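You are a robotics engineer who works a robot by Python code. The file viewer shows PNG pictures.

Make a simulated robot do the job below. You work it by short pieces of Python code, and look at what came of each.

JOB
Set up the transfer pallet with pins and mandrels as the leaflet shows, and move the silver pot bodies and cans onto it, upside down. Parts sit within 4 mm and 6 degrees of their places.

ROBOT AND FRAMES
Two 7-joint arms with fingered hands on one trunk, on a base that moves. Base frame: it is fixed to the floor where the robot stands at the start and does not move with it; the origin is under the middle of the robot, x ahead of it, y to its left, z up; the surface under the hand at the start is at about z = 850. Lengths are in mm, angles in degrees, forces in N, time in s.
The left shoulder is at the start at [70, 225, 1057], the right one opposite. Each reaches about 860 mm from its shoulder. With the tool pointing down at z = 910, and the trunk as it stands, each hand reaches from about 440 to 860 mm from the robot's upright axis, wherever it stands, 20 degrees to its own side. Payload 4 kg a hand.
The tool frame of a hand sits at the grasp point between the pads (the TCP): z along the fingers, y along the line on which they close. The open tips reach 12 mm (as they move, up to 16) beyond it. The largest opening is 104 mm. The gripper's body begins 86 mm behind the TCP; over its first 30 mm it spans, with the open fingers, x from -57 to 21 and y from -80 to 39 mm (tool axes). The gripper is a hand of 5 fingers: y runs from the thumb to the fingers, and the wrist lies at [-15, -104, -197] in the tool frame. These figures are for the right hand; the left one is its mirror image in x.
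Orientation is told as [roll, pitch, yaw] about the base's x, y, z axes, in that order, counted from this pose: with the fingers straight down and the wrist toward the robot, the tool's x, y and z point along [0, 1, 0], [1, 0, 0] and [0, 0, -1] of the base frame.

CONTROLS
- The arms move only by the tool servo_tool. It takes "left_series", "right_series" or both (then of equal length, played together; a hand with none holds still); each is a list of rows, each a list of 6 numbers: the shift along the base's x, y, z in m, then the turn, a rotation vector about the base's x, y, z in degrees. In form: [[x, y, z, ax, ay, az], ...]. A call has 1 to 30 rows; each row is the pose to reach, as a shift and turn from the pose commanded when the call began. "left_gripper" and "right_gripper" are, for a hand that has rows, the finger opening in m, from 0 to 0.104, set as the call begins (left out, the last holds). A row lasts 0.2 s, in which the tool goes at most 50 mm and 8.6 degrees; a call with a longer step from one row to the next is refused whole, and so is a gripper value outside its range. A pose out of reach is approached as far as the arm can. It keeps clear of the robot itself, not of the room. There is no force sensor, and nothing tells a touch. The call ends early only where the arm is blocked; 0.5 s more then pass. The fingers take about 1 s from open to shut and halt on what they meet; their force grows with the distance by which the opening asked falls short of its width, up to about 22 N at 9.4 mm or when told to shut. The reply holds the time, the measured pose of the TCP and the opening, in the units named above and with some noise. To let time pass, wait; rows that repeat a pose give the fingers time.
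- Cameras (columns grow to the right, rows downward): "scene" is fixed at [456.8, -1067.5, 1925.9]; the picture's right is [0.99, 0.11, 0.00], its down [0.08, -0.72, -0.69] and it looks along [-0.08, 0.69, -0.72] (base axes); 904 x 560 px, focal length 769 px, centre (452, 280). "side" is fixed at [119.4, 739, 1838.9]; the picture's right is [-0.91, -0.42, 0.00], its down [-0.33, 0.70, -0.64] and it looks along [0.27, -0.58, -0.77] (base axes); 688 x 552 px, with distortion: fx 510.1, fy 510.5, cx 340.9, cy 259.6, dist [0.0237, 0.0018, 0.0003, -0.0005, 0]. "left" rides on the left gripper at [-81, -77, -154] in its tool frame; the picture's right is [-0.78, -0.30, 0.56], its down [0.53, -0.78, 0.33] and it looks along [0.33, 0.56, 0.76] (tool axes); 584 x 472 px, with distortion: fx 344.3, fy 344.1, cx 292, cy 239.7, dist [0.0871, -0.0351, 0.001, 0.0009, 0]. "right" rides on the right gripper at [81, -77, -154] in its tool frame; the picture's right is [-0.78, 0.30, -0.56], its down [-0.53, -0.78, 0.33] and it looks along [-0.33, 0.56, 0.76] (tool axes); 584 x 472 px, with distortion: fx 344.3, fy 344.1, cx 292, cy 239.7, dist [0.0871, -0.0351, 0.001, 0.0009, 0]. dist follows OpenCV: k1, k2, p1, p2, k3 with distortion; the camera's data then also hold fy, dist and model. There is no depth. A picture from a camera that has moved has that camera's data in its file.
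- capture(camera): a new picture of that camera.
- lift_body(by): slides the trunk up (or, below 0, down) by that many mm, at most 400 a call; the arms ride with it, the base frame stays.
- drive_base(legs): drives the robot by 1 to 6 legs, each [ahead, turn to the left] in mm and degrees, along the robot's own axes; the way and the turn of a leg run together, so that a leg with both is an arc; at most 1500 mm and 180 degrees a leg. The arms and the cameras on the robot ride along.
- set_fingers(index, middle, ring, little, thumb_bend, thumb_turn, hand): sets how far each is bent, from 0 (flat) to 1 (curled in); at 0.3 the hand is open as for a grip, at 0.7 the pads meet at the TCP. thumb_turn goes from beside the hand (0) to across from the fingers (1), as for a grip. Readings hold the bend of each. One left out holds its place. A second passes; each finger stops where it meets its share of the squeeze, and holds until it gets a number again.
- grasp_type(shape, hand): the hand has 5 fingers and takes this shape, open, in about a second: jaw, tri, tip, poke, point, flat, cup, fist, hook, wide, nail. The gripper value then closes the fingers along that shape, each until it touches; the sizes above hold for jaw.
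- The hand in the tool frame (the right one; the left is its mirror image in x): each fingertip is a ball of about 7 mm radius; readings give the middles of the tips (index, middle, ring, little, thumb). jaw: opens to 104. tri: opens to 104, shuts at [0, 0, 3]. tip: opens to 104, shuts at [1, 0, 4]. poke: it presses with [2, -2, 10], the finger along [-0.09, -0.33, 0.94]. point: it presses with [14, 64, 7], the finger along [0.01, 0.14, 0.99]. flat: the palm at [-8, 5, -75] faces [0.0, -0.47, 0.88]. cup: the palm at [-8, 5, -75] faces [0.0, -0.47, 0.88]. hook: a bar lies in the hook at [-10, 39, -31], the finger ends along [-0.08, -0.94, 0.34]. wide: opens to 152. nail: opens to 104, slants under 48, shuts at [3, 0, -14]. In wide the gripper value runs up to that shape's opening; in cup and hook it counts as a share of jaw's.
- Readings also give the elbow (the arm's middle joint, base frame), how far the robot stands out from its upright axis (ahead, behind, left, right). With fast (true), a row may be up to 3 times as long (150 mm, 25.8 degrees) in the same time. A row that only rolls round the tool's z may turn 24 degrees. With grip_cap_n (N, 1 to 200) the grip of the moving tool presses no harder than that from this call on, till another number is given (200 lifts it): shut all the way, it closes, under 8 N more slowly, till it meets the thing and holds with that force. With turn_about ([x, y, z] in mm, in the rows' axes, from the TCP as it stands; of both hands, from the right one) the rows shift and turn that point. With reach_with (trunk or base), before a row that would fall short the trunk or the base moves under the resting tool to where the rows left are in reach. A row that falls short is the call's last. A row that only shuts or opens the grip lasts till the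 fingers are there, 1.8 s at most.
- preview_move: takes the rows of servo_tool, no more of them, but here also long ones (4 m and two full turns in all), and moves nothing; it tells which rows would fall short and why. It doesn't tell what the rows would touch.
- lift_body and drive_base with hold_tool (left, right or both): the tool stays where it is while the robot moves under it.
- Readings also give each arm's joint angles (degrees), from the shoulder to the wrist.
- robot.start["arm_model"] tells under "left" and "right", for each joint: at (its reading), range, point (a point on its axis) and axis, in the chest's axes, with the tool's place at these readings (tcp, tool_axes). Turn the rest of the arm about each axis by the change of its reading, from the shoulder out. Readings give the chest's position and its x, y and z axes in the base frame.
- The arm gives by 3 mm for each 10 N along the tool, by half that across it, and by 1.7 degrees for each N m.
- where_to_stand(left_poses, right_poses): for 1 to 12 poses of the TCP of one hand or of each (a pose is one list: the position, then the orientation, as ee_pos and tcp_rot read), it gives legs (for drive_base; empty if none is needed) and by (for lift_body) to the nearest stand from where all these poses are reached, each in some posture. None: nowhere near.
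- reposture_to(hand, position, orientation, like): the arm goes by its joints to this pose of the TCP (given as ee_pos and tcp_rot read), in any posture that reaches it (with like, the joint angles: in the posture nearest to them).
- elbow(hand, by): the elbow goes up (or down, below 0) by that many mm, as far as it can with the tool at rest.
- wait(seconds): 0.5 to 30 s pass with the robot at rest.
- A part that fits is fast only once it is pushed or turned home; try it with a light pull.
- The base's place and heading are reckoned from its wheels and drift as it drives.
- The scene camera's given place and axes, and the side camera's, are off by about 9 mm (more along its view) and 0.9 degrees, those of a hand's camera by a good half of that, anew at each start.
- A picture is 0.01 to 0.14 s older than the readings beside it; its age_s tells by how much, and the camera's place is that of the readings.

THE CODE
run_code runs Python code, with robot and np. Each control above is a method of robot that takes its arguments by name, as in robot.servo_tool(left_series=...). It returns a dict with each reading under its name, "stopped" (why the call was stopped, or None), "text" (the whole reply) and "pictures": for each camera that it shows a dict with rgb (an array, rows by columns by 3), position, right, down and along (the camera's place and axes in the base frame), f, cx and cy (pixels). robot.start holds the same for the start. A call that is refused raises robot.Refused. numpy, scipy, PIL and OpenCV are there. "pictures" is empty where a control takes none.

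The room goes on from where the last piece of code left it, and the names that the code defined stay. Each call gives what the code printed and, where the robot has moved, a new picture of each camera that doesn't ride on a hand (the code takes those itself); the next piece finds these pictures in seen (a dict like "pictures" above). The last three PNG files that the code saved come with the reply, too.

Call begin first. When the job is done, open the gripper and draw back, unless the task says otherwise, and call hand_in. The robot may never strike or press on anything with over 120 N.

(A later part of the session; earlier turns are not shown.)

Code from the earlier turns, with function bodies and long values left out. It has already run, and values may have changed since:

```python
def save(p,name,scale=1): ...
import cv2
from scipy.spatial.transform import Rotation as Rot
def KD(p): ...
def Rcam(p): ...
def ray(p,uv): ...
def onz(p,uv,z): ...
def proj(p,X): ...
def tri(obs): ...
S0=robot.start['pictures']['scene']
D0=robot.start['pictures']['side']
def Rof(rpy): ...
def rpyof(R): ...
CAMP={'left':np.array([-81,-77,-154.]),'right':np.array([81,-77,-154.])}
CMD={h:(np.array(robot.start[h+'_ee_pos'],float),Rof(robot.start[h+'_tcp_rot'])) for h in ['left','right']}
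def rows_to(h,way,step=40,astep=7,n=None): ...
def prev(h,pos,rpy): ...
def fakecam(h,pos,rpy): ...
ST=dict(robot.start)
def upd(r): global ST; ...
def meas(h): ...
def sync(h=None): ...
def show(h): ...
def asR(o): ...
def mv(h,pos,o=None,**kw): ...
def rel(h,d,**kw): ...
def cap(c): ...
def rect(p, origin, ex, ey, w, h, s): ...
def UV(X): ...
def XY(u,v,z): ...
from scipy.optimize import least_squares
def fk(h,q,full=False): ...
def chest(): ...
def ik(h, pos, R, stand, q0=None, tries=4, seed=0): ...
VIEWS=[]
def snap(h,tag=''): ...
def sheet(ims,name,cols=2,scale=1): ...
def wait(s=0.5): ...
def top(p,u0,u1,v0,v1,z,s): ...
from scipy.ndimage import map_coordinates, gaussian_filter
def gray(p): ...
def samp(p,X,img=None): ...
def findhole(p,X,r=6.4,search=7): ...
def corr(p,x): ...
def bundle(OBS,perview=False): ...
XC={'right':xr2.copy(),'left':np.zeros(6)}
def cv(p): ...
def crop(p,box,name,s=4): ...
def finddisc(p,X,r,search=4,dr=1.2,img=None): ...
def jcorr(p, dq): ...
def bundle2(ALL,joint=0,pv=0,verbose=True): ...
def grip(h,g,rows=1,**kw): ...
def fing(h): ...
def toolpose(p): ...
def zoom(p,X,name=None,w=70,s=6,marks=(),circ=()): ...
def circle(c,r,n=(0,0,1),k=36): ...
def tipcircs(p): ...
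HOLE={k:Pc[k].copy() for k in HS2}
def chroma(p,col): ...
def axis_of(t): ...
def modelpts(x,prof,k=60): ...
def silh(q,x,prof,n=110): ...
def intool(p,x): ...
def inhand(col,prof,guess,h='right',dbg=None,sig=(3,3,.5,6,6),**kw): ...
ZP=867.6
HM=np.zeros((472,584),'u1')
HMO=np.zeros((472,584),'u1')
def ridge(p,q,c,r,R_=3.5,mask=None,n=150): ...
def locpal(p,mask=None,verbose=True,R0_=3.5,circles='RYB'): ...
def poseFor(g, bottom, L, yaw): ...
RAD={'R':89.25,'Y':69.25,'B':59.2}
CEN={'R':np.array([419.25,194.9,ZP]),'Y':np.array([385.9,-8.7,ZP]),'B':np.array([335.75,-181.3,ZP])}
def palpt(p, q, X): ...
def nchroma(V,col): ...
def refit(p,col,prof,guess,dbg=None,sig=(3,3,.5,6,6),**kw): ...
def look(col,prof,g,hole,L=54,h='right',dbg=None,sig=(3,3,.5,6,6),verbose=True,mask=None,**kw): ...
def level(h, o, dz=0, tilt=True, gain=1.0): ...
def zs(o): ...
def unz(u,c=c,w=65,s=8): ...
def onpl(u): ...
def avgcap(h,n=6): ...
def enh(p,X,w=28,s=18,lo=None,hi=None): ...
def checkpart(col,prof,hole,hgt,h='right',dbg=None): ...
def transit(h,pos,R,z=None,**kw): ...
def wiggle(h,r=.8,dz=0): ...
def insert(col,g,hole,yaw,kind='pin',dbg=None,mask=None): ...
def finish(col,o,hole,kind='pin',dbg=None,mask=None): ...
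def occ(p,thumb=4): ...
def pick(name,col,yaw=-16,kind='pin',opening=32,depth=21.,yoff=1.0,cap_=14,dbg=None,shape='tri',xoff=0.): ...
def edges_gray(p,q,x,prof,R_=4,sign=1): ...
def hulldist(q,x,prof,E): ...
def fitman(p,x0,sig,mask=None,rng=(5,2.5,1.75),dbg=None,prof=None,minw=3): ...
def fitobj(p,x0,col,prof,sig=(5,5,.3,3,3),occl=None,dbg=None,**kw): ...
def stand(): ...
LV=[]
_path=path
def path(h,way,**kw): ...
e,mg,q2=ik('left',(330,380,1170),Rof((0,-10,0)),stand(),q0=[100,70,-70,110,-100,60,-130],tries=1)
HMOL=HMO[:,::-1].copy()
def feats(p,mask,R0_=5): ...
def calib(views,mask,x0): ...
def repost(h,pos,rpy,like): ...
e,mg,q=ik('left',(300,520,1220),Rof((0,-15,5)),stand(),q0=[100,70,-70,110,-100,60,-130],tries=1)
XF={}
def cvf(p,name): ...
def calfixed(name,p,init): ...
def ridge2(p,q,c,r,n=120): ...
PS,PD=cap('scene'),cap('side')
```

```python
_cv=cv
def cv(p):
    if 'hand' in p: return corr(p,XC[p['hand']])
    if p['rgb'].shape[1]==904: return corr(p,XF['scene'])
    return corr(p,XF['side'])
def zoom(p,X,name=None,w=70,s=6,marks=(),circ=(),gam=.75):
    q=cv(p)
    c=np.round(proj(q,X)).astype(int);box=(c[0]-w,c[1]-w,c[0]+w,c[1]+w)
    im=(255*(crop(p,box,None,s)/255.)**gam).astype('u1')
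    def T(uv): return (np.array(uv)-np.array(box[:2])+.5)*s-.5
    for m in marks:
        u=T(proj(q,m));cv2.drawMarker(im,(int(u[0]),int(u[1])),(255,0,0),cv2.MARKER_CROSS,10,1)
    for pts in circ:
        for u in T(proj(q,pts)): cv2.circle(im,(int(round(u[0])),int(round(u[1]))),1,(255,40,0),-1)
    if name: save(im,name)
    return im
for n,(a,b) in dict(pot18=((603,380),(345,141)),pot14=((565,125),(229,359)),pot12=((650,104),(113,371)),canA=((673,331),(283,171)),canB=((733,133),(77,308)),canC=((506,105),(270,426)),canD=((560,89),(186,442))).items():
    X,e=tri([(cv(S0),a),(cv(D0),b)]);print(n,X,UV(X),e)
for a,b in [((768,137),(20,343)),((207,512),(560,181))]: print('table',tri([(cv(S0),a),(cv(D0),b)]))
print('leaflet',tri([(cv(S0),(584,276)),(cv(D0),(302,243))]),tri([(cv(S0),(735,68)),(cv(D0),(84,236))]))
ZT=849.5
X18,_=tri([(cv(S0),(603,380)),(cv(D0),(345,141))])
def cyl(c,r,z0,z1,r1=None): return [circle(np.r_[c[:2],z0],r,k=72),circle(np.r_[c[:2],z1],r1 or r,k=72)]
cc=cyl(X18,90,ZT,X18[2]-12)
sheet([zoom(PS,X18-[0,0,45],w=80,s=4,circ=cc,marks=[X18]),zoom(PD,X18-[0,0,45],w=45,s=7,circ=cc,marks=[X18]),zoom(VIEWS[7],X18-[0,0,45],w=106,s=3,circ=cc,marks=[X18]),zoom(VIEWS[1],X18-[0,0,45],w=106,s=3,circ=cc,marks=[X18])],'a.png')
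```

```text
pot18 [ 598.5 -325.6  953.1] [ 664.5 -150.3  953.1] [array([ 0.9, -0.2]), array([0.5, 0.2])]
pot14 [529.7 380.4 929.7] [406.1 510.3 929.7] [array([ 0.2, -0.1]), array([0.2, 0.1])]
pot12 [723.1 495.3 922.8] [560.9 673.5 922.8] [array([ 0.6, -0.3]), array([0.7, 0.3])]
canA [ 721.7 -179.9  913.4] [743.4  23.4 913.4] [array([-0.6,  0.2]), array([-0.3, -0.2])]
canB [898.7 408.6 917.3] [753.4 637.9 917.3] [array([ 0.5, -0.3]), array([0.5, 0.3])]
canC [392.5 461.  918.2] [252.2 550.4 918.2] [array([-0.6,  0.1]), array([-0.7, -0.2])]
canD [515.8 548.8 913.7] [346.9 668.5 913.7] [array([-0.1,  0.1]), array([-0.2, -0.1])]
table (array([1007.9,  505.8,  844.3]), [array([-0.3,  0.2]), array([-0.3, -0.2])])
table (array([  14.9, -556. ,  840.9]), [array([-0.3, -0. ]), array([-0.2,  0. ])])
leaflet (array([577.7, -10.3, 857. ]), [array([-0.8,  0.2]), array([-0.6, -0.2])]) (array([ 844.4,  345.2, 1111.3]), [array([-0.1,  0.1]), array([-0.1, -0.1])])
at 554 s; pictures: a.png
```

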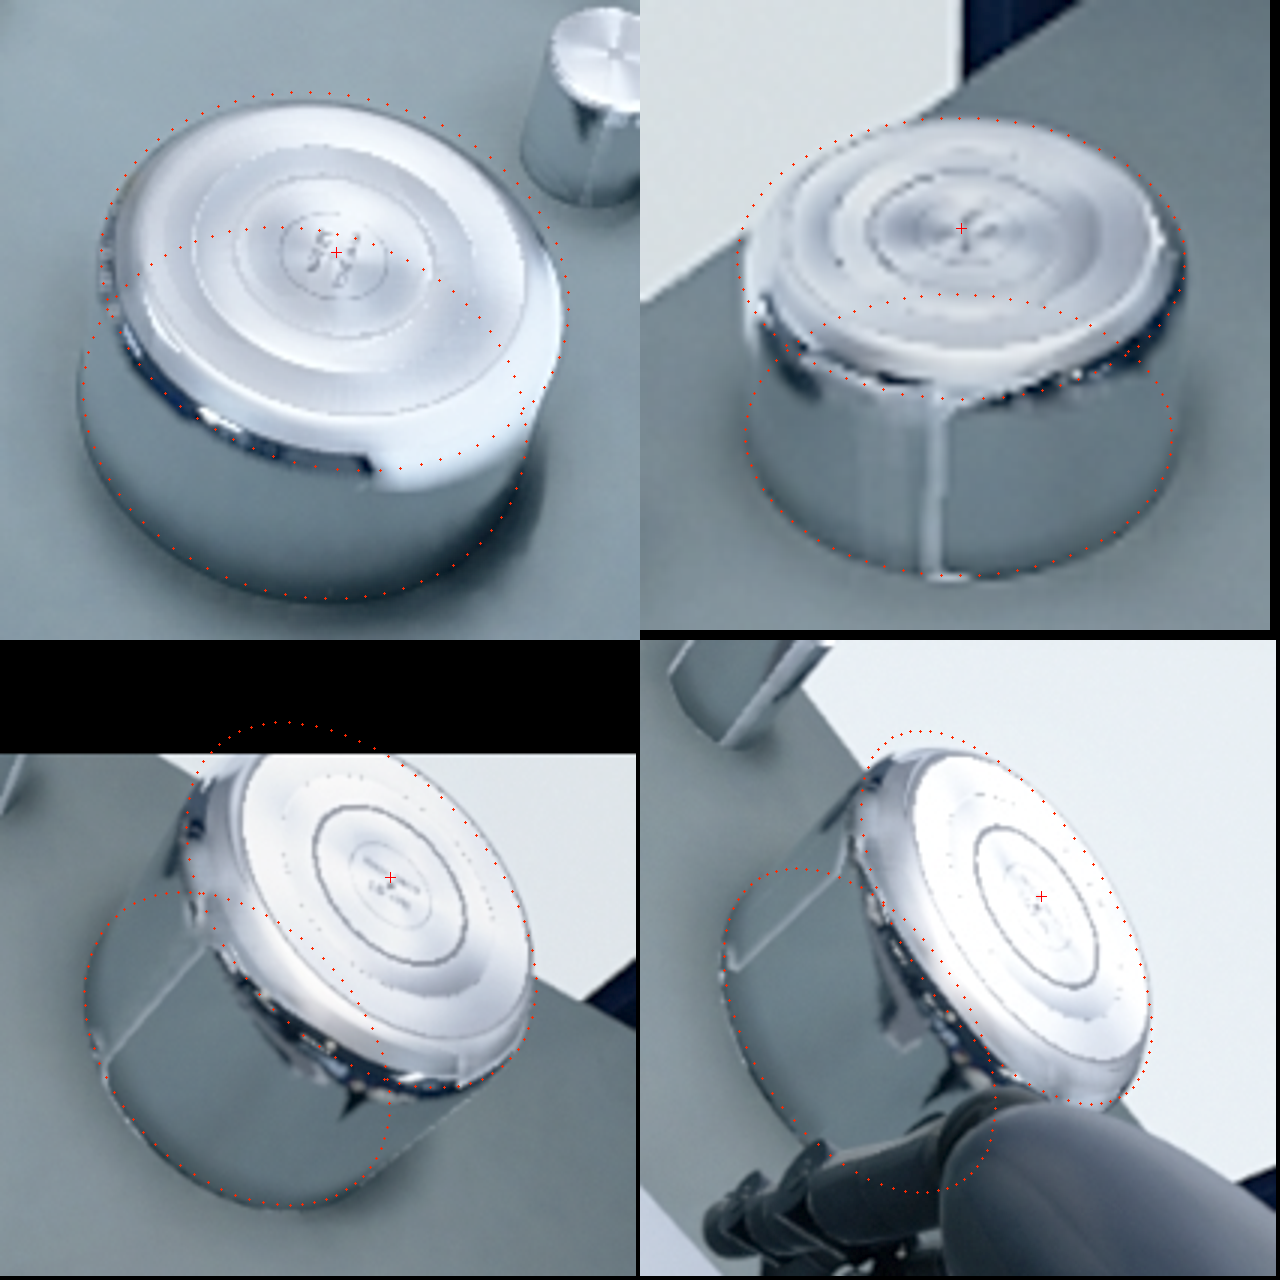

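```python
ims=[]
def setf(h,b,tb=None,tt=None):
    b=[b]*4 if np.isscalar(b) else b;a=dict(index=float(b[0]),middle=float(b[1]),ring=float(b[2]),little=float(b[3]),hand=h)
    if tb is not None: a['thumb_bend']=tb
    if tt is not None: a['thumb_turn']=tt
    return upd(robot.set_fingers(**a))
P=CMD['right'][0]
upd(robot.grasp_type(shape='wide',hand='right'));fing('right');ims.append(zoom(cap('side'),P+[0,0,50],w=55,s=4));ims.append(zoom(cap('scene'),P+[0,0,50],w=110,s=2))
for g_ in (140,120):
    grip('right',g_);wait(.5);fing('right')
ims.append(zoom(cap('side'),P+[0,0,50],w=55,s=4))
upd(robot.grasp_type(shape='flat',hand='right'));fing('right')
for b in (.05,.1,.15,.2):
    setf('right',b);fing('right')
ims.append(zoom(cap('side'),P+[0,0,50],w=55,s=4));ims.append(zoom(cap('scene'),P+[0,0,50],w=110,s=2));ims.append(cv2.resize(cap('right')['rgb'],(440,356)))
sheet(ims,'a.png',cols=3)
```

```text
wide gap 147.7 bend [0.15, 0.18, 0.16, 0.16, 0.0, 1.0] tips [[6.1, 82.3, -13.5], [-10.5, 79.1, -11.6], [-28.0, 78.1, -14.1], [-47.2, 68.9, -27.0], [-1.0, -82.9, -13.8]]
wide gap 141.4 bend [0.2, 0.2, 0.18, 0.08, 0.0, 1.0] tips [[5.4, 75.4, -9.1], [-10.4, 77.4, -8.2], [-28.3, 77.4, -11.8], [-43.2, 72.4, -31.1], [0.2, -78.9, -9.9]]
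wide gap 118.2 bend [0.27, 0.26, 0.24, 0.21, 0.08, 0.97] tips [[5.8, 66.2, -1.9], [-11.6, 68.1, -1.3], [-27.8, 67.5, -5.4], [-43.1, 62.6, -23.8], [1.0, -67.7, -2.5]]
flat gap 95.7 bend [0.01, 0.03, 0.01, 0.03, 0.34, 0.2] tips [[11.5, 94.8, -23.7], [-10.8, 103.9, -16.2], [-32.2, 95.3, -21.8], [-53.9, 73.3, -33.2], [49.3, 51.5, -45.2]]
fingers gap 38.9 bend [0.05, 0.05, 0.0, 0.04, 0.32, 0.0] tips [[11.3, 90.9, -18.2], [-12.0, 99.0, -12.1], [-31.8, 95.7, -20.8], [-53.4, 73.2, -32.1], [41.4, 57.5, -46.2]]
fingers gap 39.6 bend [0.1, 0.1, 0.02, 0.09, 0.33, 0.05] tips [[10.2, 86.3, -13.0], [-11.0, 92.2, -6.7], [-30.4, 94.7, -19.7], [-53.3, 69.8, -29.9], [41.4, 57.5, -46.2]]
fingers gap 40.2 bend [0.16, 0.15, 0.14, 0.15, 0.33, 0.05] tips [[8.7, 78.3, -7.7], [-10.8, 85.3, -2.6], [-30.2, 81.2, -8.7], [-50.7, 67.1, -25.7], [41.4, 57.5, -46.2]]
fingers gap 41.8 bend [0.19, 0.2, 0.2, 0.2, 0.33, 0.09] tips [[7.6, 72.6, -3.6], [-11.2, 76.4, 1.2], [-29.3, 74.0, -4.9], [-50.0, 63.7, -23.8], [41.4, 57.5, -46.2]]
at 563 s; pictures: scene, side, a.png
```

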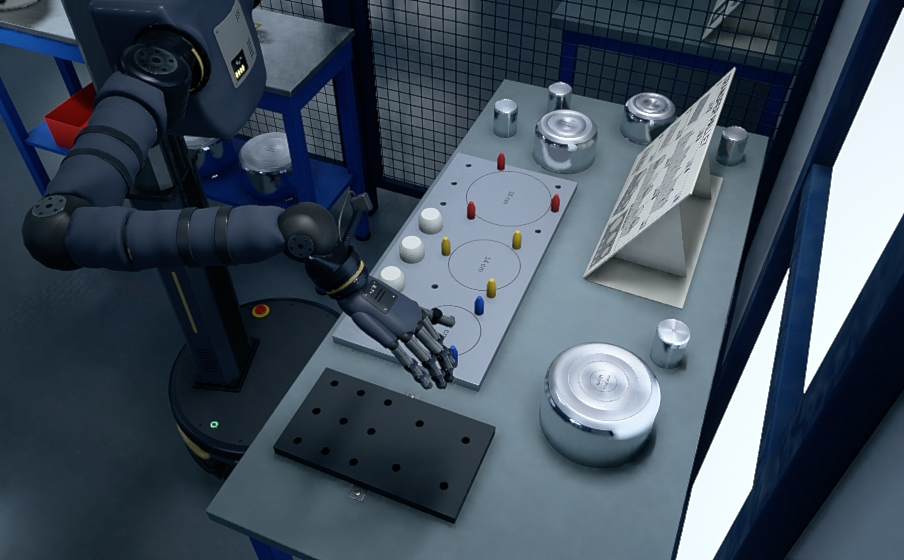

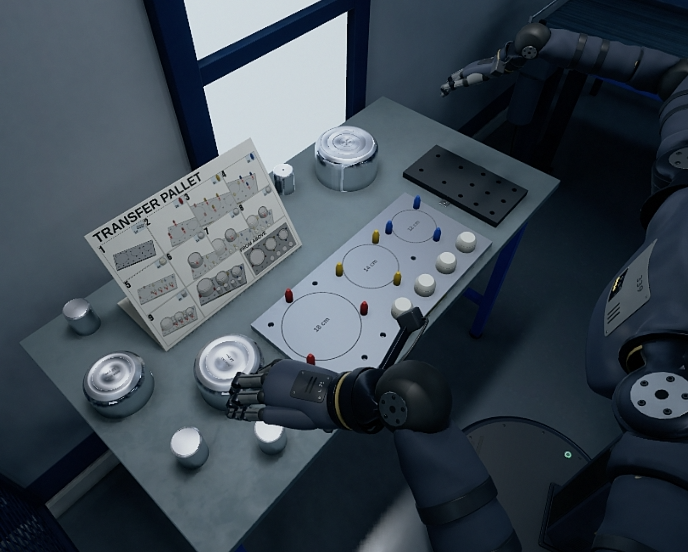

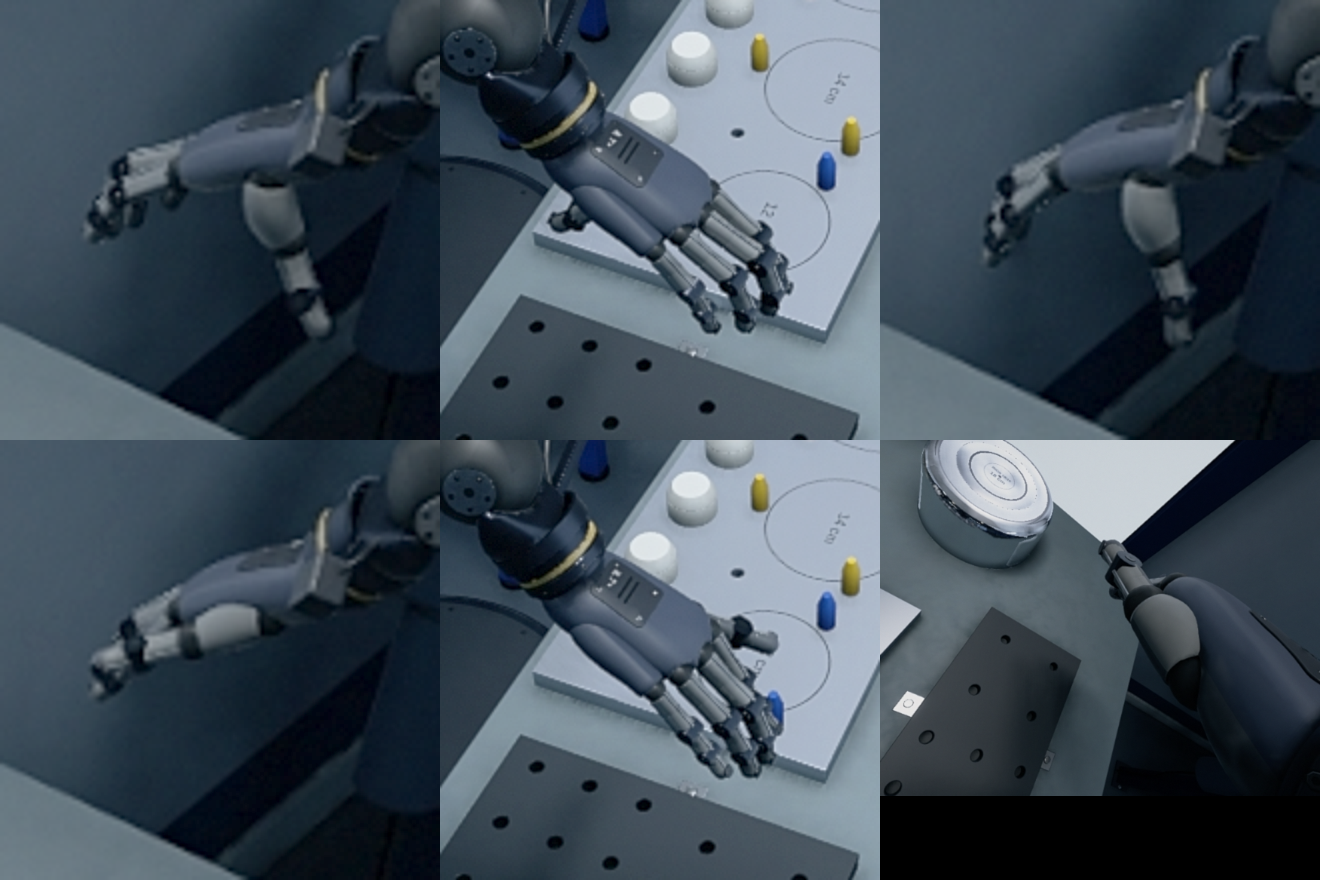

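```python
dT=np.array([0,.883,.469]);nT=np.array([0,-.469,.883])
def handR(h,yaw,pitch,lean=0):
    # yaw: heading of 'forward'; fingers point forward-down by pitch; palm faces the other hand
    c,s=np.cos(np.radians(pitch)),np.sin(np.radians(pitch));sg=1 if h=='right' else -1
    d=np.array([c,0,-s]);n=np.array([0,sg,0.]);l=np.radians(lean);d,n=d*np.cos(l)+n*np.sin(l),n*np.cos(l)-d*np.sin(l)
    W=np.c_[np.cross(d,n),d,n];T=np.c_[np.cross(dT,nT),dT,nT]
    R=Rot.from_euler('z',yaw,degrees=True).as_matrix()@W@T.T
    u,s_,vt=np.linalg.svd(R);return u@vt
CT={'right':np.array([-11.,74.3,-2.4]),'left':np.array([11.,74.3,-2.4])}
def twopose(h,C,r,yaw,pitch,lean=0):
    R=handR(h,yaw,pitch,lean);sg=1 if h=='right' else -1;lat=np.array([-np.sin(np.radians(yaw)),np.cos(np.radians(yaw)),0])
    return np.array(C)-sg*lat*r-R@CT[h],R
Q0={'right':[40,40,-40,90,0,-20,0],'left':[40,40,-40,90,0,20,0]}
def evalst(st,poses,verbose=True):
    worst=99
    for h in ('left','right'):
        q0=Q0[h]
        for C,r,yaw,pitch in poses:
            P,R=twopose(h,C,r,yaw,pitch);e,mg,q=ik(h,P,R,st,q0=q0,tries=1);q0=q if e<2 else q0
            worst=min(worst,mg if e<2 else -e)
            if verbose: print('   ',h,np.round(UV(C)),e,mg,np.round(q))
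    return worst
P18=np.array([597.,-326,ZT])
src=P18+[0,0,66];dst=CEN['R']+[0,0,66]
for su,sv,hd,cz in [(-100,60,-16,1200),(-100,60,-16,1100),(-60,60,-16,1200)]:
    b=XY(su,sv,0);print(su,sv,hd,cz)
    print(evalst((b[0],b[1],hd,cz),[(src,97,-25,60),(XY(430,-50,1000),97,-16,60),(dst+[0,0,70],97,-5,60),(dst,97,-5,60)]))
print(rpyof(handR('right',-16,60)),rpyof(handR('left',-16,60)))
```

```text
-100 60 -16 1200
    left [ 663. -151.  916.] 1.9 6 [ 82. -17. -80.   9. -83.  51. -88.]
    left [ 430.  -50. 1000.] 0.0 26 [  92.   32.  -90.  118. -116.   63.   -4.]
    left [ 350.  302. 1004.] 0.0 9 [ 53. 106. -55. 135. -84.  45. -54.]
    left [350. 302. 934.] 0.0 10 [ 36. 104. -55. 134. -98.  31. -49.]
    right [ 663. -151.  916.] 0.1 32 [ 50.  21.  -6.  65.  42. -83.  91.]
    right [ 430.  -50. 1000.] 0.1 21 [ 39.  52. -23. 123.  71. -85. 131.]
    right [ 350.  302. 1004.] 0.0 12 [ 62.   3. -61. 112.  46. -92. 160.]
    right [350. 302. 934.] 0.0 22 [ 46.   2. -59. 111.  32. -91. 150.]
6
-100 60 -16 1100
    left [ 663. -151.  916.] 0.4 9 [ 92. -14. -81.  15. -81.  59. -81.]
    left [ 430.  -50. 1000.] 0.0 30 [106.  32. -87. 114. -99.  66.  -9.]
    left [ 350.  302. 1004.] 0.0 13 [ 64. 101. -41. 131. -72.  66. -52.]
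    left [350. 302. 934.] 0.0 9 [ 55. 106. -50. 135. -79.  50. -54.]
    right [ 663. -151.  916.] 0.1 22 [ 60.  23.  -8.  66.  44. -93.  97.]
    right [ 430.  -50. 1000.] 0.1 25 [ 67.  59. -39. 119.  87. -85. 138.]
    right [ 350.  302. 1004.] 0.0 2 [ 89.   7. -67. 108.  69. -84. 170.]
    right [350. 302. 934.] 0.0 8 [ 70.   4. -63. 112.  52. -91. 164.]
2
-60 60 -16 1200
    left [ 663. -151.  916.] 0.0 22 [ 81.  -1. -86.  45. -94.  49. -62.]
    left [ 430.  -50. 1000.] 0.0 18 [  93.   33.  -91.  126. -118.   66.    3.]
    left [ 350.  302. 1004.] 0.0 3 [ 65. 113. -66. 141. -82.  44. -57.]
    left [350. 302. 934.] 0.0 4 [ 45. 111. -68. 140. -98.  27. -51.]
    right [ 663. -151.  916.] 0.1 31 [ 43.  28. -10.  77.  49. -84.  99.]
    right [ 430.  -50. 1000.] 0.1 13 [ 39.  63. -28. 131.  76. -77. 137.]
    right [ 350.  302. 1004.] 0.0 7 [ 60.   2. -62. 119.  44. -97. 165.]
    right [350. 302. 934.] 0.0 19 [ 41.   0. -60. 118.  28. -96. 152.]
3
[ 50.9  49.9 -62.7] [-50.9  49.9  30.7]
at 563 s; pictures: none, as the robot has not moved
```

```python
print('side table leg',UV(onz(cv(PS),(325,291),0)),UV(onz(cv(PS),(363,238),0)),'corner',UV(onz(cv(PS),(292,92),760)),UV(onz(cv(PS),(354,30),760)))
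print('work table leg',UV(onz(cv(D0),(473,333),0)),UV(onz(cv(PD),(473,333),0)))
for cz in (1200,1130):
    b=XY(-40,-30,0);hd=-25.5;f=np.array([np.cos(np.radians(hd)),np.sin(np.radians(hd)),0])
    print('A',cz,evalst((b[0],b[1],hd,cz),[(src,115,hd,60),(src,97,hd,60),(src+[0,0,100],97,hd,60),(b+f*570+[0,0,1010],97,hd,60)]))
    b=b-100*f;hd=12;print('B',UV(b),evalst((b[0],b[1],hd,cz),[(dst+[0,0,70],97,2,60),(dst,97,2,60),(dst,120,2,60)]))
```

```text
side table leg [-372.8  586.4    0. ] [-373.4  871.4    0. ] corner [-385.   620.4  760. ] [-385.7  986.7  760. ]
work table leg [ 227.5 -478.4    0. ] [ 227.5 -478.4    0. ]
    left [ 663. -151.  916.] 0.0 58 [  77.   35.  -82.   79. -100.   50.  -54.]
    left [ 663. -151.  916.] 0.0 56 [  78.   33.  -83.   78. -102.   50.  -52.]
    left [ 663. -151. 1016.] 0.0 57 [ 89.  34. -83.  79. -94.  58. -51.]
    left [ 522. -126. 1010.] 0.0 28 [  87.   49.  -82.  116. -106.   61.  -27.]
    right [ 663. -151.  916.] 0.1 31 [ 47.  12. -19.  79.  40. -84. 105.]
    right [ 663. -151.  916.] 0.0 41 [ 54.  21. -39.  78.  53. -74. 116.]
    right [ 663. -151. 1016.] 0.0 38 [ 69.  26. -49.  79.  65. -77. 124.]
    right [ 522. -126. 1010.] 0.0 25 [ 64.  42. -53. 116.  66. -78. 147.]
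A 1200 25
    left [ 350.  302. 1004.] 0.0 38 [ 82.  54. -77. 106. -91.  60. -56.]
    left [350. 302. 934.] 0.0 39 [ 71.  54. -75. 105. -98.  54. -57.]
    left [350. 302. 934.] 0.0 40 [ 71.  56. -74. 104. -95.  54. -62.]
    right [ 350.  302. 1004.] 0.1 14 [  49.   18.  -38.  117.   40. -101.  151.]
    right [350. 302. 934.] 0.0 20 [ 37.  17. -37. 116.  31. -95. 144.]
    right [350. 302. 934.] 0.0 21 [ 37.  21. -35. 118.  34. -94. 144.]
B [-138.6  -13.2    0. ] 14
    left [ 663. -151.  916.] 0.0 59 [ 85.  36. -82.  80. -96.  56. -53.]
    left [ 663. -151.  916.] 0.0 57 [ 85.  34. -82.  80. -97.  56. -51.]
    left [ 663. -151. 1016.] 0.0 52 [ 97.  32. -83.  77. -88.  63. -52.]
    left [ 522. -126. 1010.] 0.0 31 [ 98.  48. -82. 113. -96.  65. -28.]
    right [ 663. -151.  916.] 0.1 22 [ 53.  10. -17.  80.  40. -93. 108.]
    right [ 663. -151.  916.] 0.0 34 [ 60.  21. -38.  80.  56. -81. 119.]
    right [ 663. -151. 1016.] 0.0 36 [ 80.  27. -55.  77.  73. -79. 126.]
    right [ 522. -126. 1010.] 0.0 21 [ 87.  46. -69. 113.  80. -73. 151.]
A 1130 21
    left [ 350.  302. 1004.] 0.0 40 [ 93.  53. -78. 104. -84.  65. -55.]
    left [350. 302. 934.] 0.0 38 [ 82.  54. -77. 106. -91.  60. -56.]
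    left [350. 302. 934.] 0.0 39 [ 81.  57. -76. 105. -89.  60. -60.]
    right [ 350.  302. 1004.] 0.1 11 [  64.   20.  -41.  115.   52. -104.  158.]
    right [350. 302. 934.] 0.0 15 [ 55.  24. -45. 117.  45. -96. 157.]
    right [350. 302. 934.] 0.0 15 [ 55.  28. -45. 119.  49. -94. 157.]
B [-138.6  -13.2    0. ] 11
at 563 s; pictures: none, as the robot has not moved
```

```python
def path2(way,step=25,astep=5,quiet=True,hold=0,**kw):
    # way: list of {hand:(pos,R)}
    H=('left','right');start={h:CMD[h] for h in H};cur=dict(start);seq=[]
    for w in way:
        k=1
        for h in H:
            k=max(k,int(np.ceil(np.linalg.norm(w[h][0]-cur[h][0])/step)),int(np.ceil(np.degrees(Rot.from_matrix(w[h][1]@cur[h][1].T).magnitude())/astep)))
        for i in range(1,k+1):
            s=i/k;seq.append({h:(cur[h][0]+(w[h][0]-cur[h][0])*s,Rot.from_rotvec(Rot.from_matrix(w[h][1]@cur[h][1].T).as_rotvec()*s).as_matrix()@cur[h][1]) for h in H})
        cur=w
    seq+=[seq[-1]]*hold
    while seq:
        ch=seq[:30];seq=seq[30:]
        a={h+'_series':[[float(v) for v in np.r_[(w[h][0]-CMD[h][0])/1000,Rot.from_matrix(w[h][1]@CMD[h][1].T).as_rotvec(degrees=True)]] for w in ch] for h in H}
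        if kw.get('preview'): print(robot.preview_move(**a)['text'][:700]);return
        r=upd(robot.servo_tool(**a))
        for h in H: CMD[h]=ch[-1][h]
        if r['stopped'] or 'out of reach' in r['text'] or max(np.linalg.norm(meas(h)[0]-CMD[h][0]) for h in H)>kw.get('tol',12):
            print(r['text']);raise RuntimeError('two-hand move fell short')
    if not quiet:
        for h in H: show(h)
    return r
def both(C,r,yaw,pitch,lean=0): return {h:twopose(h,C,r,yaw,pitch,lean) for h in ('left','right')}
upd(robot.grasp_type(shape='flat',hand='left'))
for h in ('left','right'):
    setf(h,[.215,.19,.225,.12],tb=.3,tt=0.05);setf(h,[.215,.19,.225,.12]);fing(h)
    T=np.array(ST[h+'_fingertips']);print('  d',T@dT,'n',T@nT)
upd(robot.lift_body(by=-65));sync()
st=stand();f=np.array([np.cos(np.radians(st[2])),np.sin(np.radians(st[2])),0]);C=np.array([st[0],st[1],1080])+f*570
for h,q0 in (('right',[64,42,-53,116,66,-78,147]),('left',[87,49,-82,116,-106,61,-27])):
    P,R=twopose(h,C,130,st[2],60);e,mg,q=ik(h,P,R,st,q0=q0,tries=1);print(h,P,e,mg,q)
    repost(h,P,rpyof(R),q)
```

```text
fingers gap 142.6 bend [0.21, 0.19, 0.22, 0.11, 0.33, 0.06] tips [[-7.9, 70.5, -2.8], [11.3, 77.6, -0.4], [29.3, 71.7, -3.3], [52.2, 69.5, -28.0], [-106.3, -28.9, -72.6]]
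  d [ 60.9  68.3  61.8  48.2 -59.6] n [-35.5 -36.7 -36.5 -57.3 -50.6]
fingers gap 133.0 bend [0.21, 0.19, 0.22, 0.12, 0.33, 0.07] tips [[7.7, 72.1, -2.8], [-11.3, 78.3, 0.3], [-28.6, 71.1, -3.8], [-51.7, 69.2, -28.8], [105.7, -18.9, -68.5]]
  d [ 62.4  69.3  61.   47.6 -48.8] n [-36.3 -36.5 -36.7 -57.9 -51.6]
right [ 346.6   42.2 1141.4] 0.0 26 [ 86.3  51.7 -69.3 114.1  82.5 -71.  146.2]
None [84.9, 50.9, -67.5, 114.1, 81.7, -72.2, 146.3]
right t 574.2 pos [ 345.8   43.6 1140.8] rot [ 50.8  49.8 -47.6] gap 143.9 err [0. 0. 0.] elbow [  83.6 -331.2 1195.2] chest [-199.8  142.8 1207.6]
left [ 349.2  228.3 1141.4] 0.0 30 [ 95.2  53.1 -80.3 114.1 -94.3  65.1 -33. ]
None [92.3, 53.3, -77.3, 114.4, -95.5, 66.2, -33.2]
left t 576.9 pos [ 349.7  227.3 1141.4] rot [-51.2  49.9  45.7] gap 144.6 err [0. 0. 0.] elbow [  89.1  615.6 1224.6] chest [-199.6  142.2 1210.5]
at 577 s; pictures: scene, side
```

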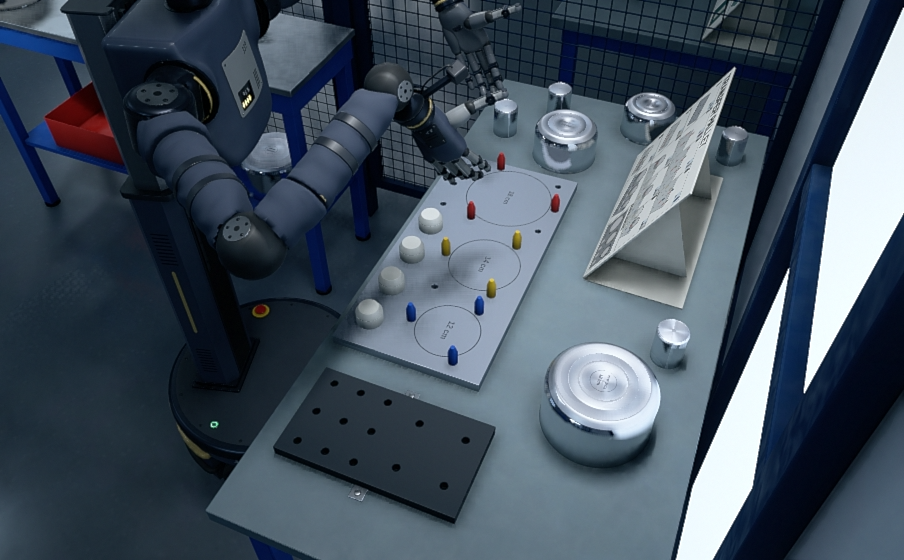

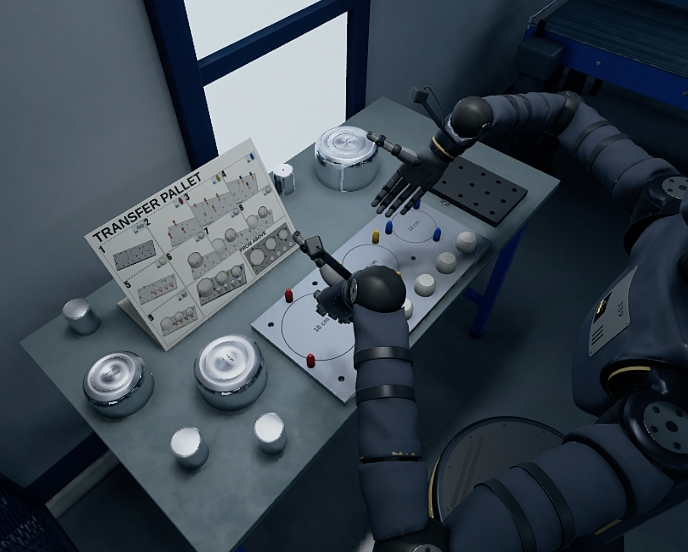

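```python
def drive(legs):
    r=upd(robot.drive_base(legs=[[float(a),float(b)] for a,b in legs]));wait(.5);sync();print('stopped',r['stopped'],ST['robot x, y, heading'],'UV',UV(np.r_[ST['robot x, y, heading'][:2],0]));return r
def goto(b,hd,back=False):
    x,y,h0=ST['robot x, y, heading'];d=np.array(b[:2])-[x,y];a=np.degrees(np.arctan2(d[1],d[0]))+(180 if back else 0);wr=lambda t:(t+180)%360-180
    legs=[[0,wr(a-h0)],[np.linalg.norm(d)*(-1 if back else 1),0],[0,wr(hd-a)]];print(legs);return drive(legs)
goto(XY(-40,-30,0),-25.5)
CT={'right':np.array([-11.,73.8,-2.1]),'left':np.array([11.,73.8,-2.1])}
YAW=-25.5
w=both(P18+[0,0,190],122,YAW,60);path2([w],preview=True)
path2([w],quiet=False);wait(.5)
a,b=snap('left'),snap('right');sheet([a,b],'a.png')
```

```text
[[0, np.float64(-45.704144504004944)], [np.float64(221.7672618070804), 0], [0, np.float64(21.004144504004955)]]
stopped None [-43.4, -23.6, -25.3] UV [-35.3 -34.5   0. ]
every row is in reach
left fingertips at the last pose, as now bent (base frame): [[662.0, -224.0, 1051.0], [651.0, -218.0, 1035.0], [633.0, -209.0, 1033.0], [618.0, -180.0, 1033.0], [690.0, -221.0, 1208.0]]
right fingertips at the last pose, as now bent (base frame): [[558.0, -443.0, 1050.0], [547.0, -438.0, 1035.0], [529.0, -430.0, 1033.0], [496.0, -437.0, 1033.0], [574.0, -467.0, 1207.0]]
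left t 585.0 pos [ 614.2 -241.  1099.5] rot [-51.1  49.9  21.1] gap 144.5 err [ 0.8 -1.9 -1.1] elbow [ 445.5  195.1 1202.4] chest [ -43.4  -21.5 1210.9]
right t 585.0 pos [ 539.2 -394.6 1100.5] rot [ 50.7  49.8 -72.3] gap 143.9 err [-0.6 -1.1 -0.1] elbow [  98.7 -531.1 1177.7] chest [ -43.4  -21.5 1210.9]
at 585 s; pictures: scene, side, a.png
```

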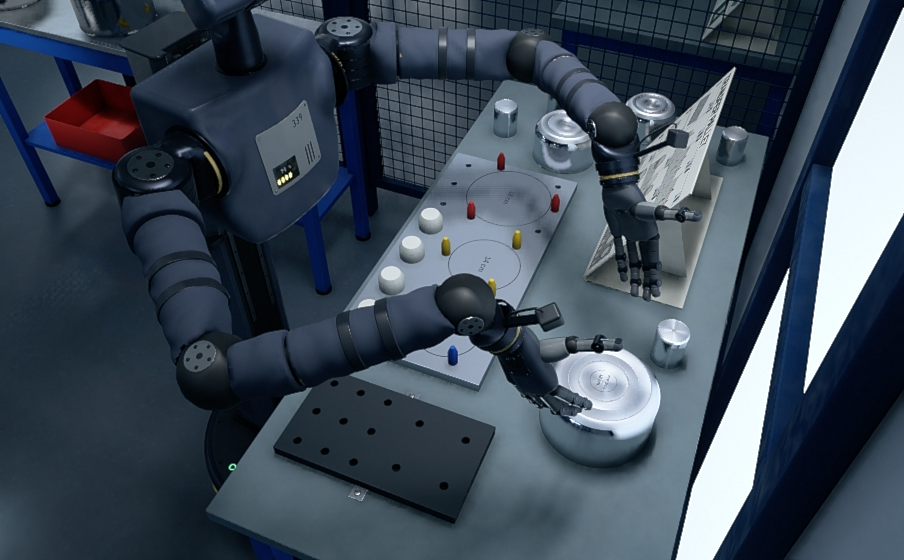

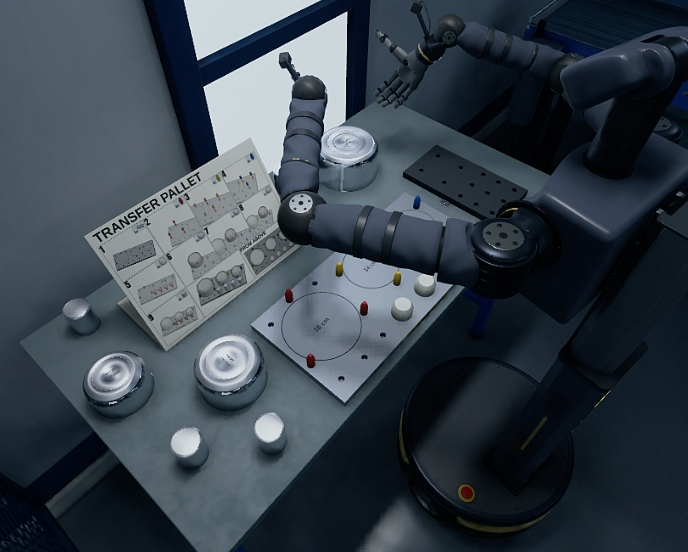

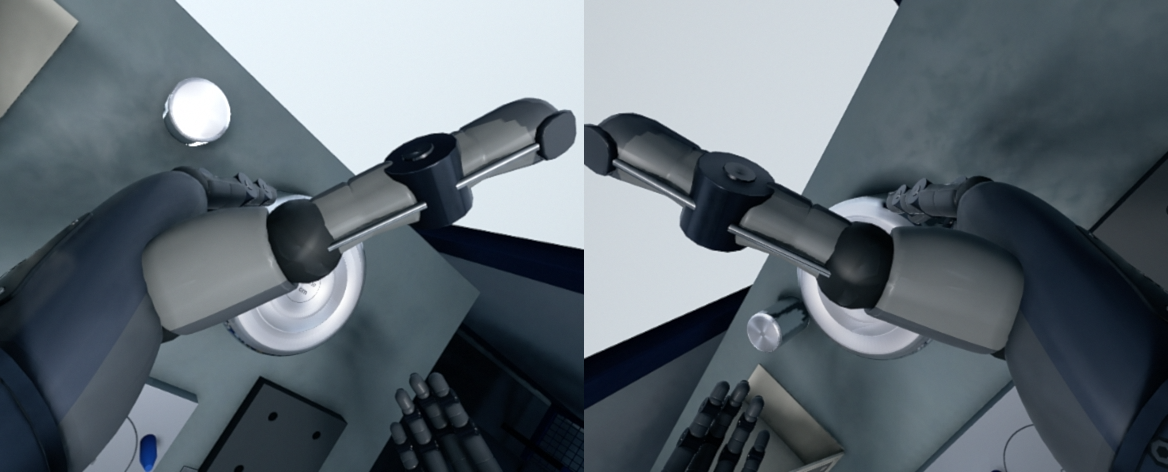

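```python
def padshape(h,b=[.215,.19,.225,.12]):
    upd(robot.grasp_type(shape='flat',hand=h));setf(h,b);setf(h,b);fing(h)
    T=np.array(ST[h+'_fingertips']);print('  d',T@dT,'n',T@nT)
for h in ('left','right'): padshape(h)
wait(.5)
a,b=snap('left'),snap('right')
cc=cyl(P18,90,ZT,ZT+85)+[circle(P18+[0,0,101],76),circle(P18+[0,0,101],38)]
sheet([zoom(v,P18+[0,0,70],w=120,s=2.7,circ=cc) for v in (a,b)]+[a,b],'a.png')
```

```text
fingers gap 43.8 bend [0.22, 0.19, 0.22, 0.11, 0.33, 0.13] tips [[-6.4, 70.2, -2.2], [10.8, 76.9, 0.4], [29.1, 70.4, -3.9], [51.2, 69.4, -27.9], [-43.1, 55.6, -46.7]]
  d [61.  68.1 60.3 48.2 27.2] n [-34.9 -35.7 -36.5 -57.2 -67.3]
fingers gap 41.6 bend [0.21, 0.19, 0.22, 0.12, 0.33, 0.13] tips [[7.8, 70.7, -3.8], [-10.9, 78.3, -0.6], [-29.4, 71.5, -4.6], [-50.8, 68.2, -27.5], [41.0, 56.8, -47.2]]
  d [60.6 68.9 61.  47.3 28. ] n [-36.5 -37.3 -37.6 -56.3 -68.3]
at 593 s; pictures: scene, side, a.png
```

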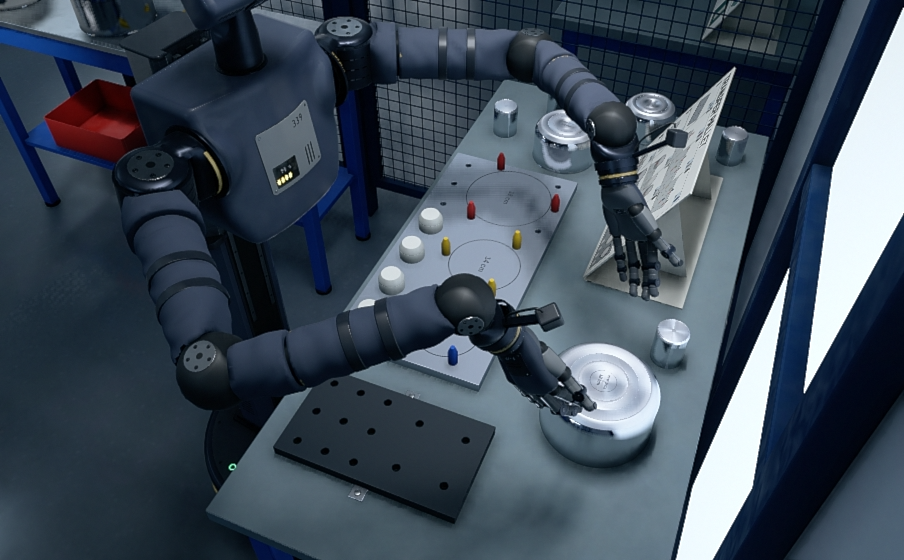

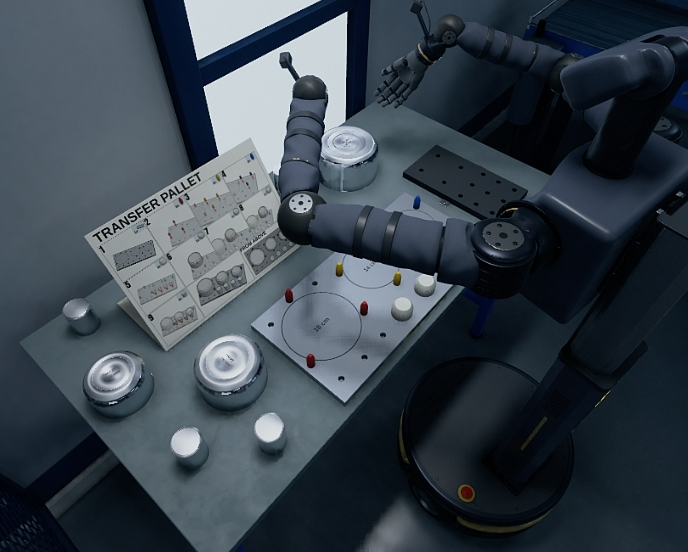

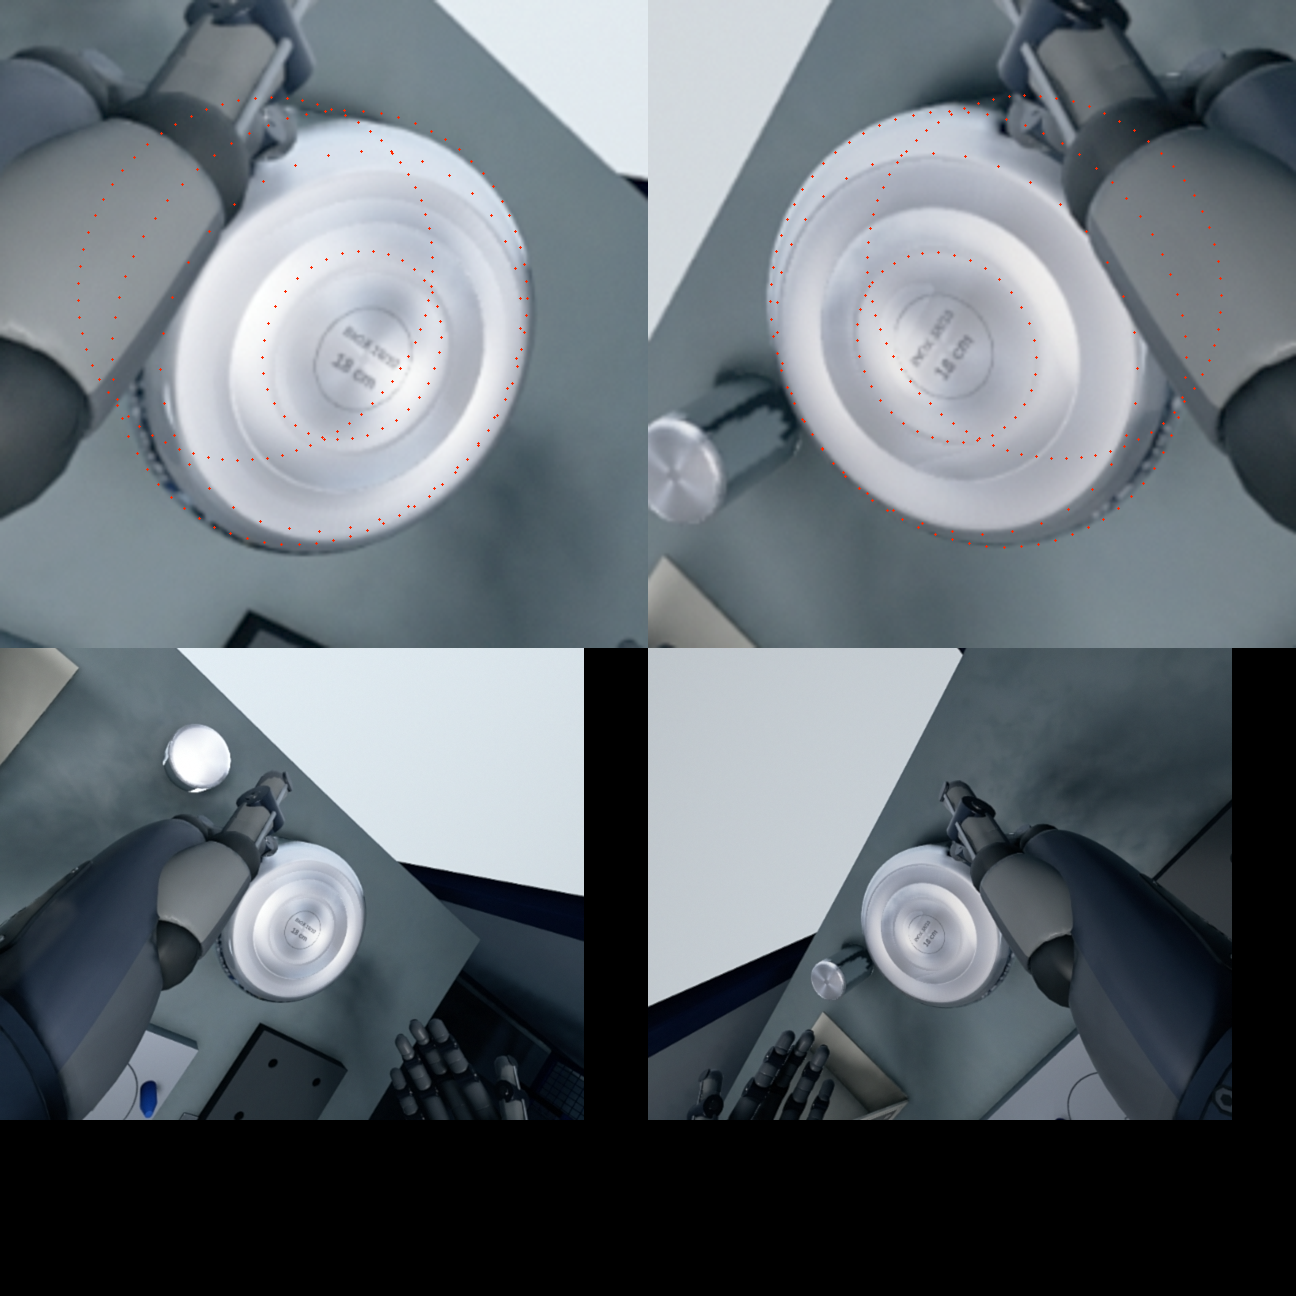

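```python
def unzoom(p,X,u,w,s): return (np.array(u,float)+.5)/s-.5+np.round(proj(cv(p),X)).astype(int)-w
def findring(p,X,r,search=6,dr=1.5,dbg=False):
    q=cv(p);a=np.linspace(0,2*np.pi,72,endpoint=False);dirs=np.c_[np.cos(a),np.sin(a),0*a]
    s=3;W=search+r+6;gx,gy=np.meshgrid(np.arange(-W,W,1/s),np.arange(-W,W,1/s))
    P=np.nan_to_num(samp(q,X+np.stack([gx,gy,0*gx],-1),gray(p)));P=gaussian_filter(P,4)-gaussian_filter(P,1)
    cs=np.arange(-search,search+.1,.5);cx,cy=np.meshgrid(cs,cs);best=(-1e9,)
    for rr in np.arange(r-dr,r+dr+.01,.5):
        sc=np.clip(map_coordinates(P,[(cy[...,None]+dirs[:,1]*rr+W)*s,(cx[...,None]+dirs[:,0]*rr+W)*s],order=1),-8,8).mean(-1);i=np.unravel_index(sc.argmax(),sc.shape)
        if sc.max()>best[0]: best=(sc.max(),cx[i],cy[i],rr)
    from scipy.optimize import minimize
    o=minimize(lambda t:-np.clip(map_coordinates(P,[(t[1]+dirs[:,1]*t[2]+W)*s,(t[0]+dirs[:,0]*t[2]+W)*s],order=1),-12,12).mean(),best[1:],method='Nelder-Mead',options=dict(initial_simplex=np.array(best[1:])+np.r_[np.zeros((1,3)),np.eye(3)*.4]))
    c=X+np.r_[o.x[:2],0];return dict(X=c,uv=proj(q,c),r=o.x[2],score=-o.fun)
X,e=tri([(cv(a),unzoom(a,P18+[0,0,70],(363,359),120,2.7)),(cv(b),unzoom(b,P18+[0,0,70],(294,345),120,2.7))]);print(X,e)
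da,db=findring(a,X,20,dr=3),findring(b,X,20,dr=3);print(da,db)
X,e=tri([(cv(a),da['uv']),(cv(b),db['uv'])]);print(X,e)
ds=findring(PS,np.r_[P18[:2],X[2]],da['r'],dr=.5);print('scene',ds)
sheet([top(cv(v),UV(X)[0]-100,UV(X)[0]+100,UV(X)[1]-100,UV(X)[1]+100,X[2],3) for v in (a,b)],'a.png')
```

```text
[ 594.9 -329.1  955.3] [array([ 0.8, -0.8]), array([0.8, 0.8])]
{'X': array([ 594. , -328.9,  955.3]), 'uv': array([302.4, 281.6]), 'r': np.float64(20.424923858242526), 'score': np.float64(8.473798201679926)} {'X': array([ 595.8, -329. ,  955.3]), 'uv': array([277.7, 286. ]), 'r': np.float64(20.492003557155357), 'score': np.float64(6.839029469034391)}
[ 594.8 -329.   955.8] [array([ 0.5, -0.6]), array([0.6, 0.6])]
scene {'X': array([ 596.6, -329.1,  955.8]), 'uv': array([602.9, 380.5]), 'r': np.float64(20.353545377894456), 'score': np.float64(6.11688479029637)}
at 593 s; pictures: a.png
```

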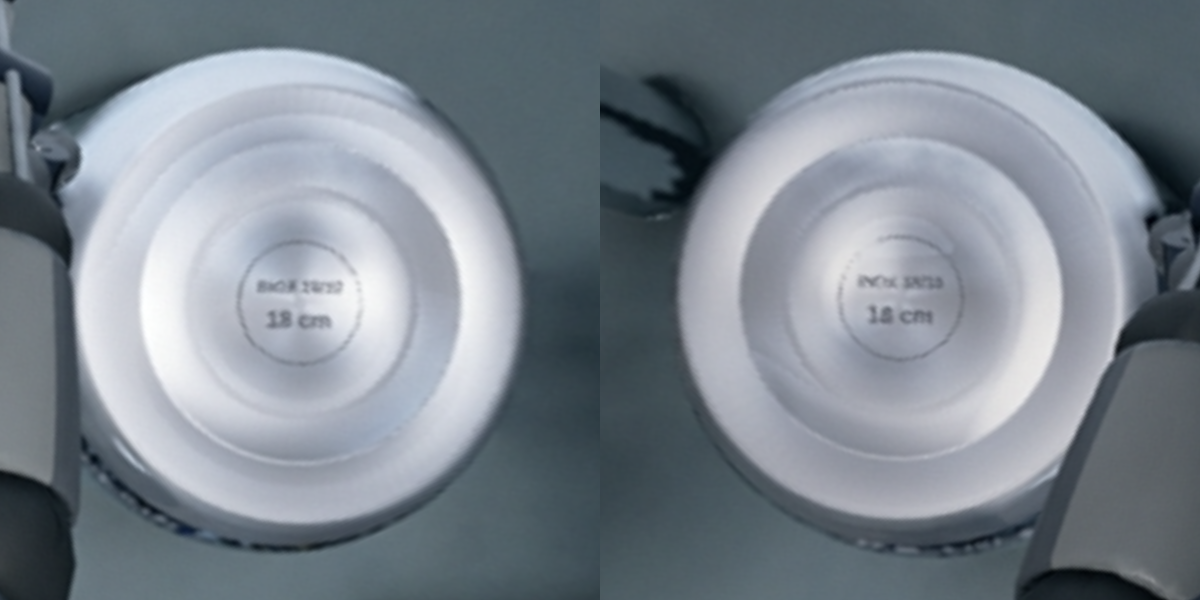

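```python
C18=np.array([594.8,-329.,ZT])
st=stand();f=np.array([np.cos(np.radians(st[2])),np.sin(np.radians(st[2])),0]);bB=np.array([st[0],st[1],0])-100*f
Q0={h:ST[h+'_joint angles'] for h in ('left','right')}
for yaw in (-25,-16,-8):
    print('pick',yaw,evalst(st,[(C18+[0,0,66],115,yaw,60),(C18+[0,0,66],92,yaw,60),(C18+[0,0,166]-150*f,92,yaw,60)],verbose=False))
for hd in (5,12):
  for yaw in (-16,-8,0):
    print('place',hd,yaw,evalst((bB[0],bB[1],hd,st[3]),[(dst+[0,0,70],92,yaw,60),(dst,92,yaw,60),(dst,115,yaw,60)],verbose=False))
```

```text
pick -25 26
pick -16 21
pick -8 18
place 5 -16 4
place 5 -8 11
place 5 0 11
place 12 -16 0
place 12 -8 6
place 12 0 9
at 593 s; pictures: none, as the robot has not moved
```

```python
for pitch in (50,60):
  for back,hd,cz in [(100,10,1210),(160,8,1210),(160,8,1290),(100,10,1290),(200,8,1250)]:
    bB=np.array([st[0],st[1],0])-back*f
    print(pitch,back,hd,cz,[(yaw,evalst((bB[0],bB[1],hd,cz),[(dst+[0,0,70],92,yaw,pitch),(dst,92,yaw,pitch)],verbose=False)) for yaw in (-16,-6,4)])
```

```text
50 100 10 1210 [(-16, 5), (-6, 13), (4, 15)]
50 160 8 1210 [(-16, 13), (-6, 15), (4, 21)]
50 160 8 1290 [(-16, 18), (-6, 27), (4, 27)]
50 100 10 1290 [(-16, 18), (-6, 19), (4, 22)]
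50 200 8 1250 [(-16, 22), (-6, 18), (4, 29)]
60 100 10 1210 [(-16, 0), (-6, 11), (4, 12)]
60 160 8 1210 [(-16, 8), (-6, 13), (4, 20)]
60 160 8 1290 [(-16, 18), (-6, 17), (4, 24)]
60 100 10 1290 [(-16, 12), (-6, 16), (4, 18)]
60 200 8 1250 [(-16, 13), (-6, 16), (4, 29)]
at 593 s; pictures: none, as the robot has not moved
```

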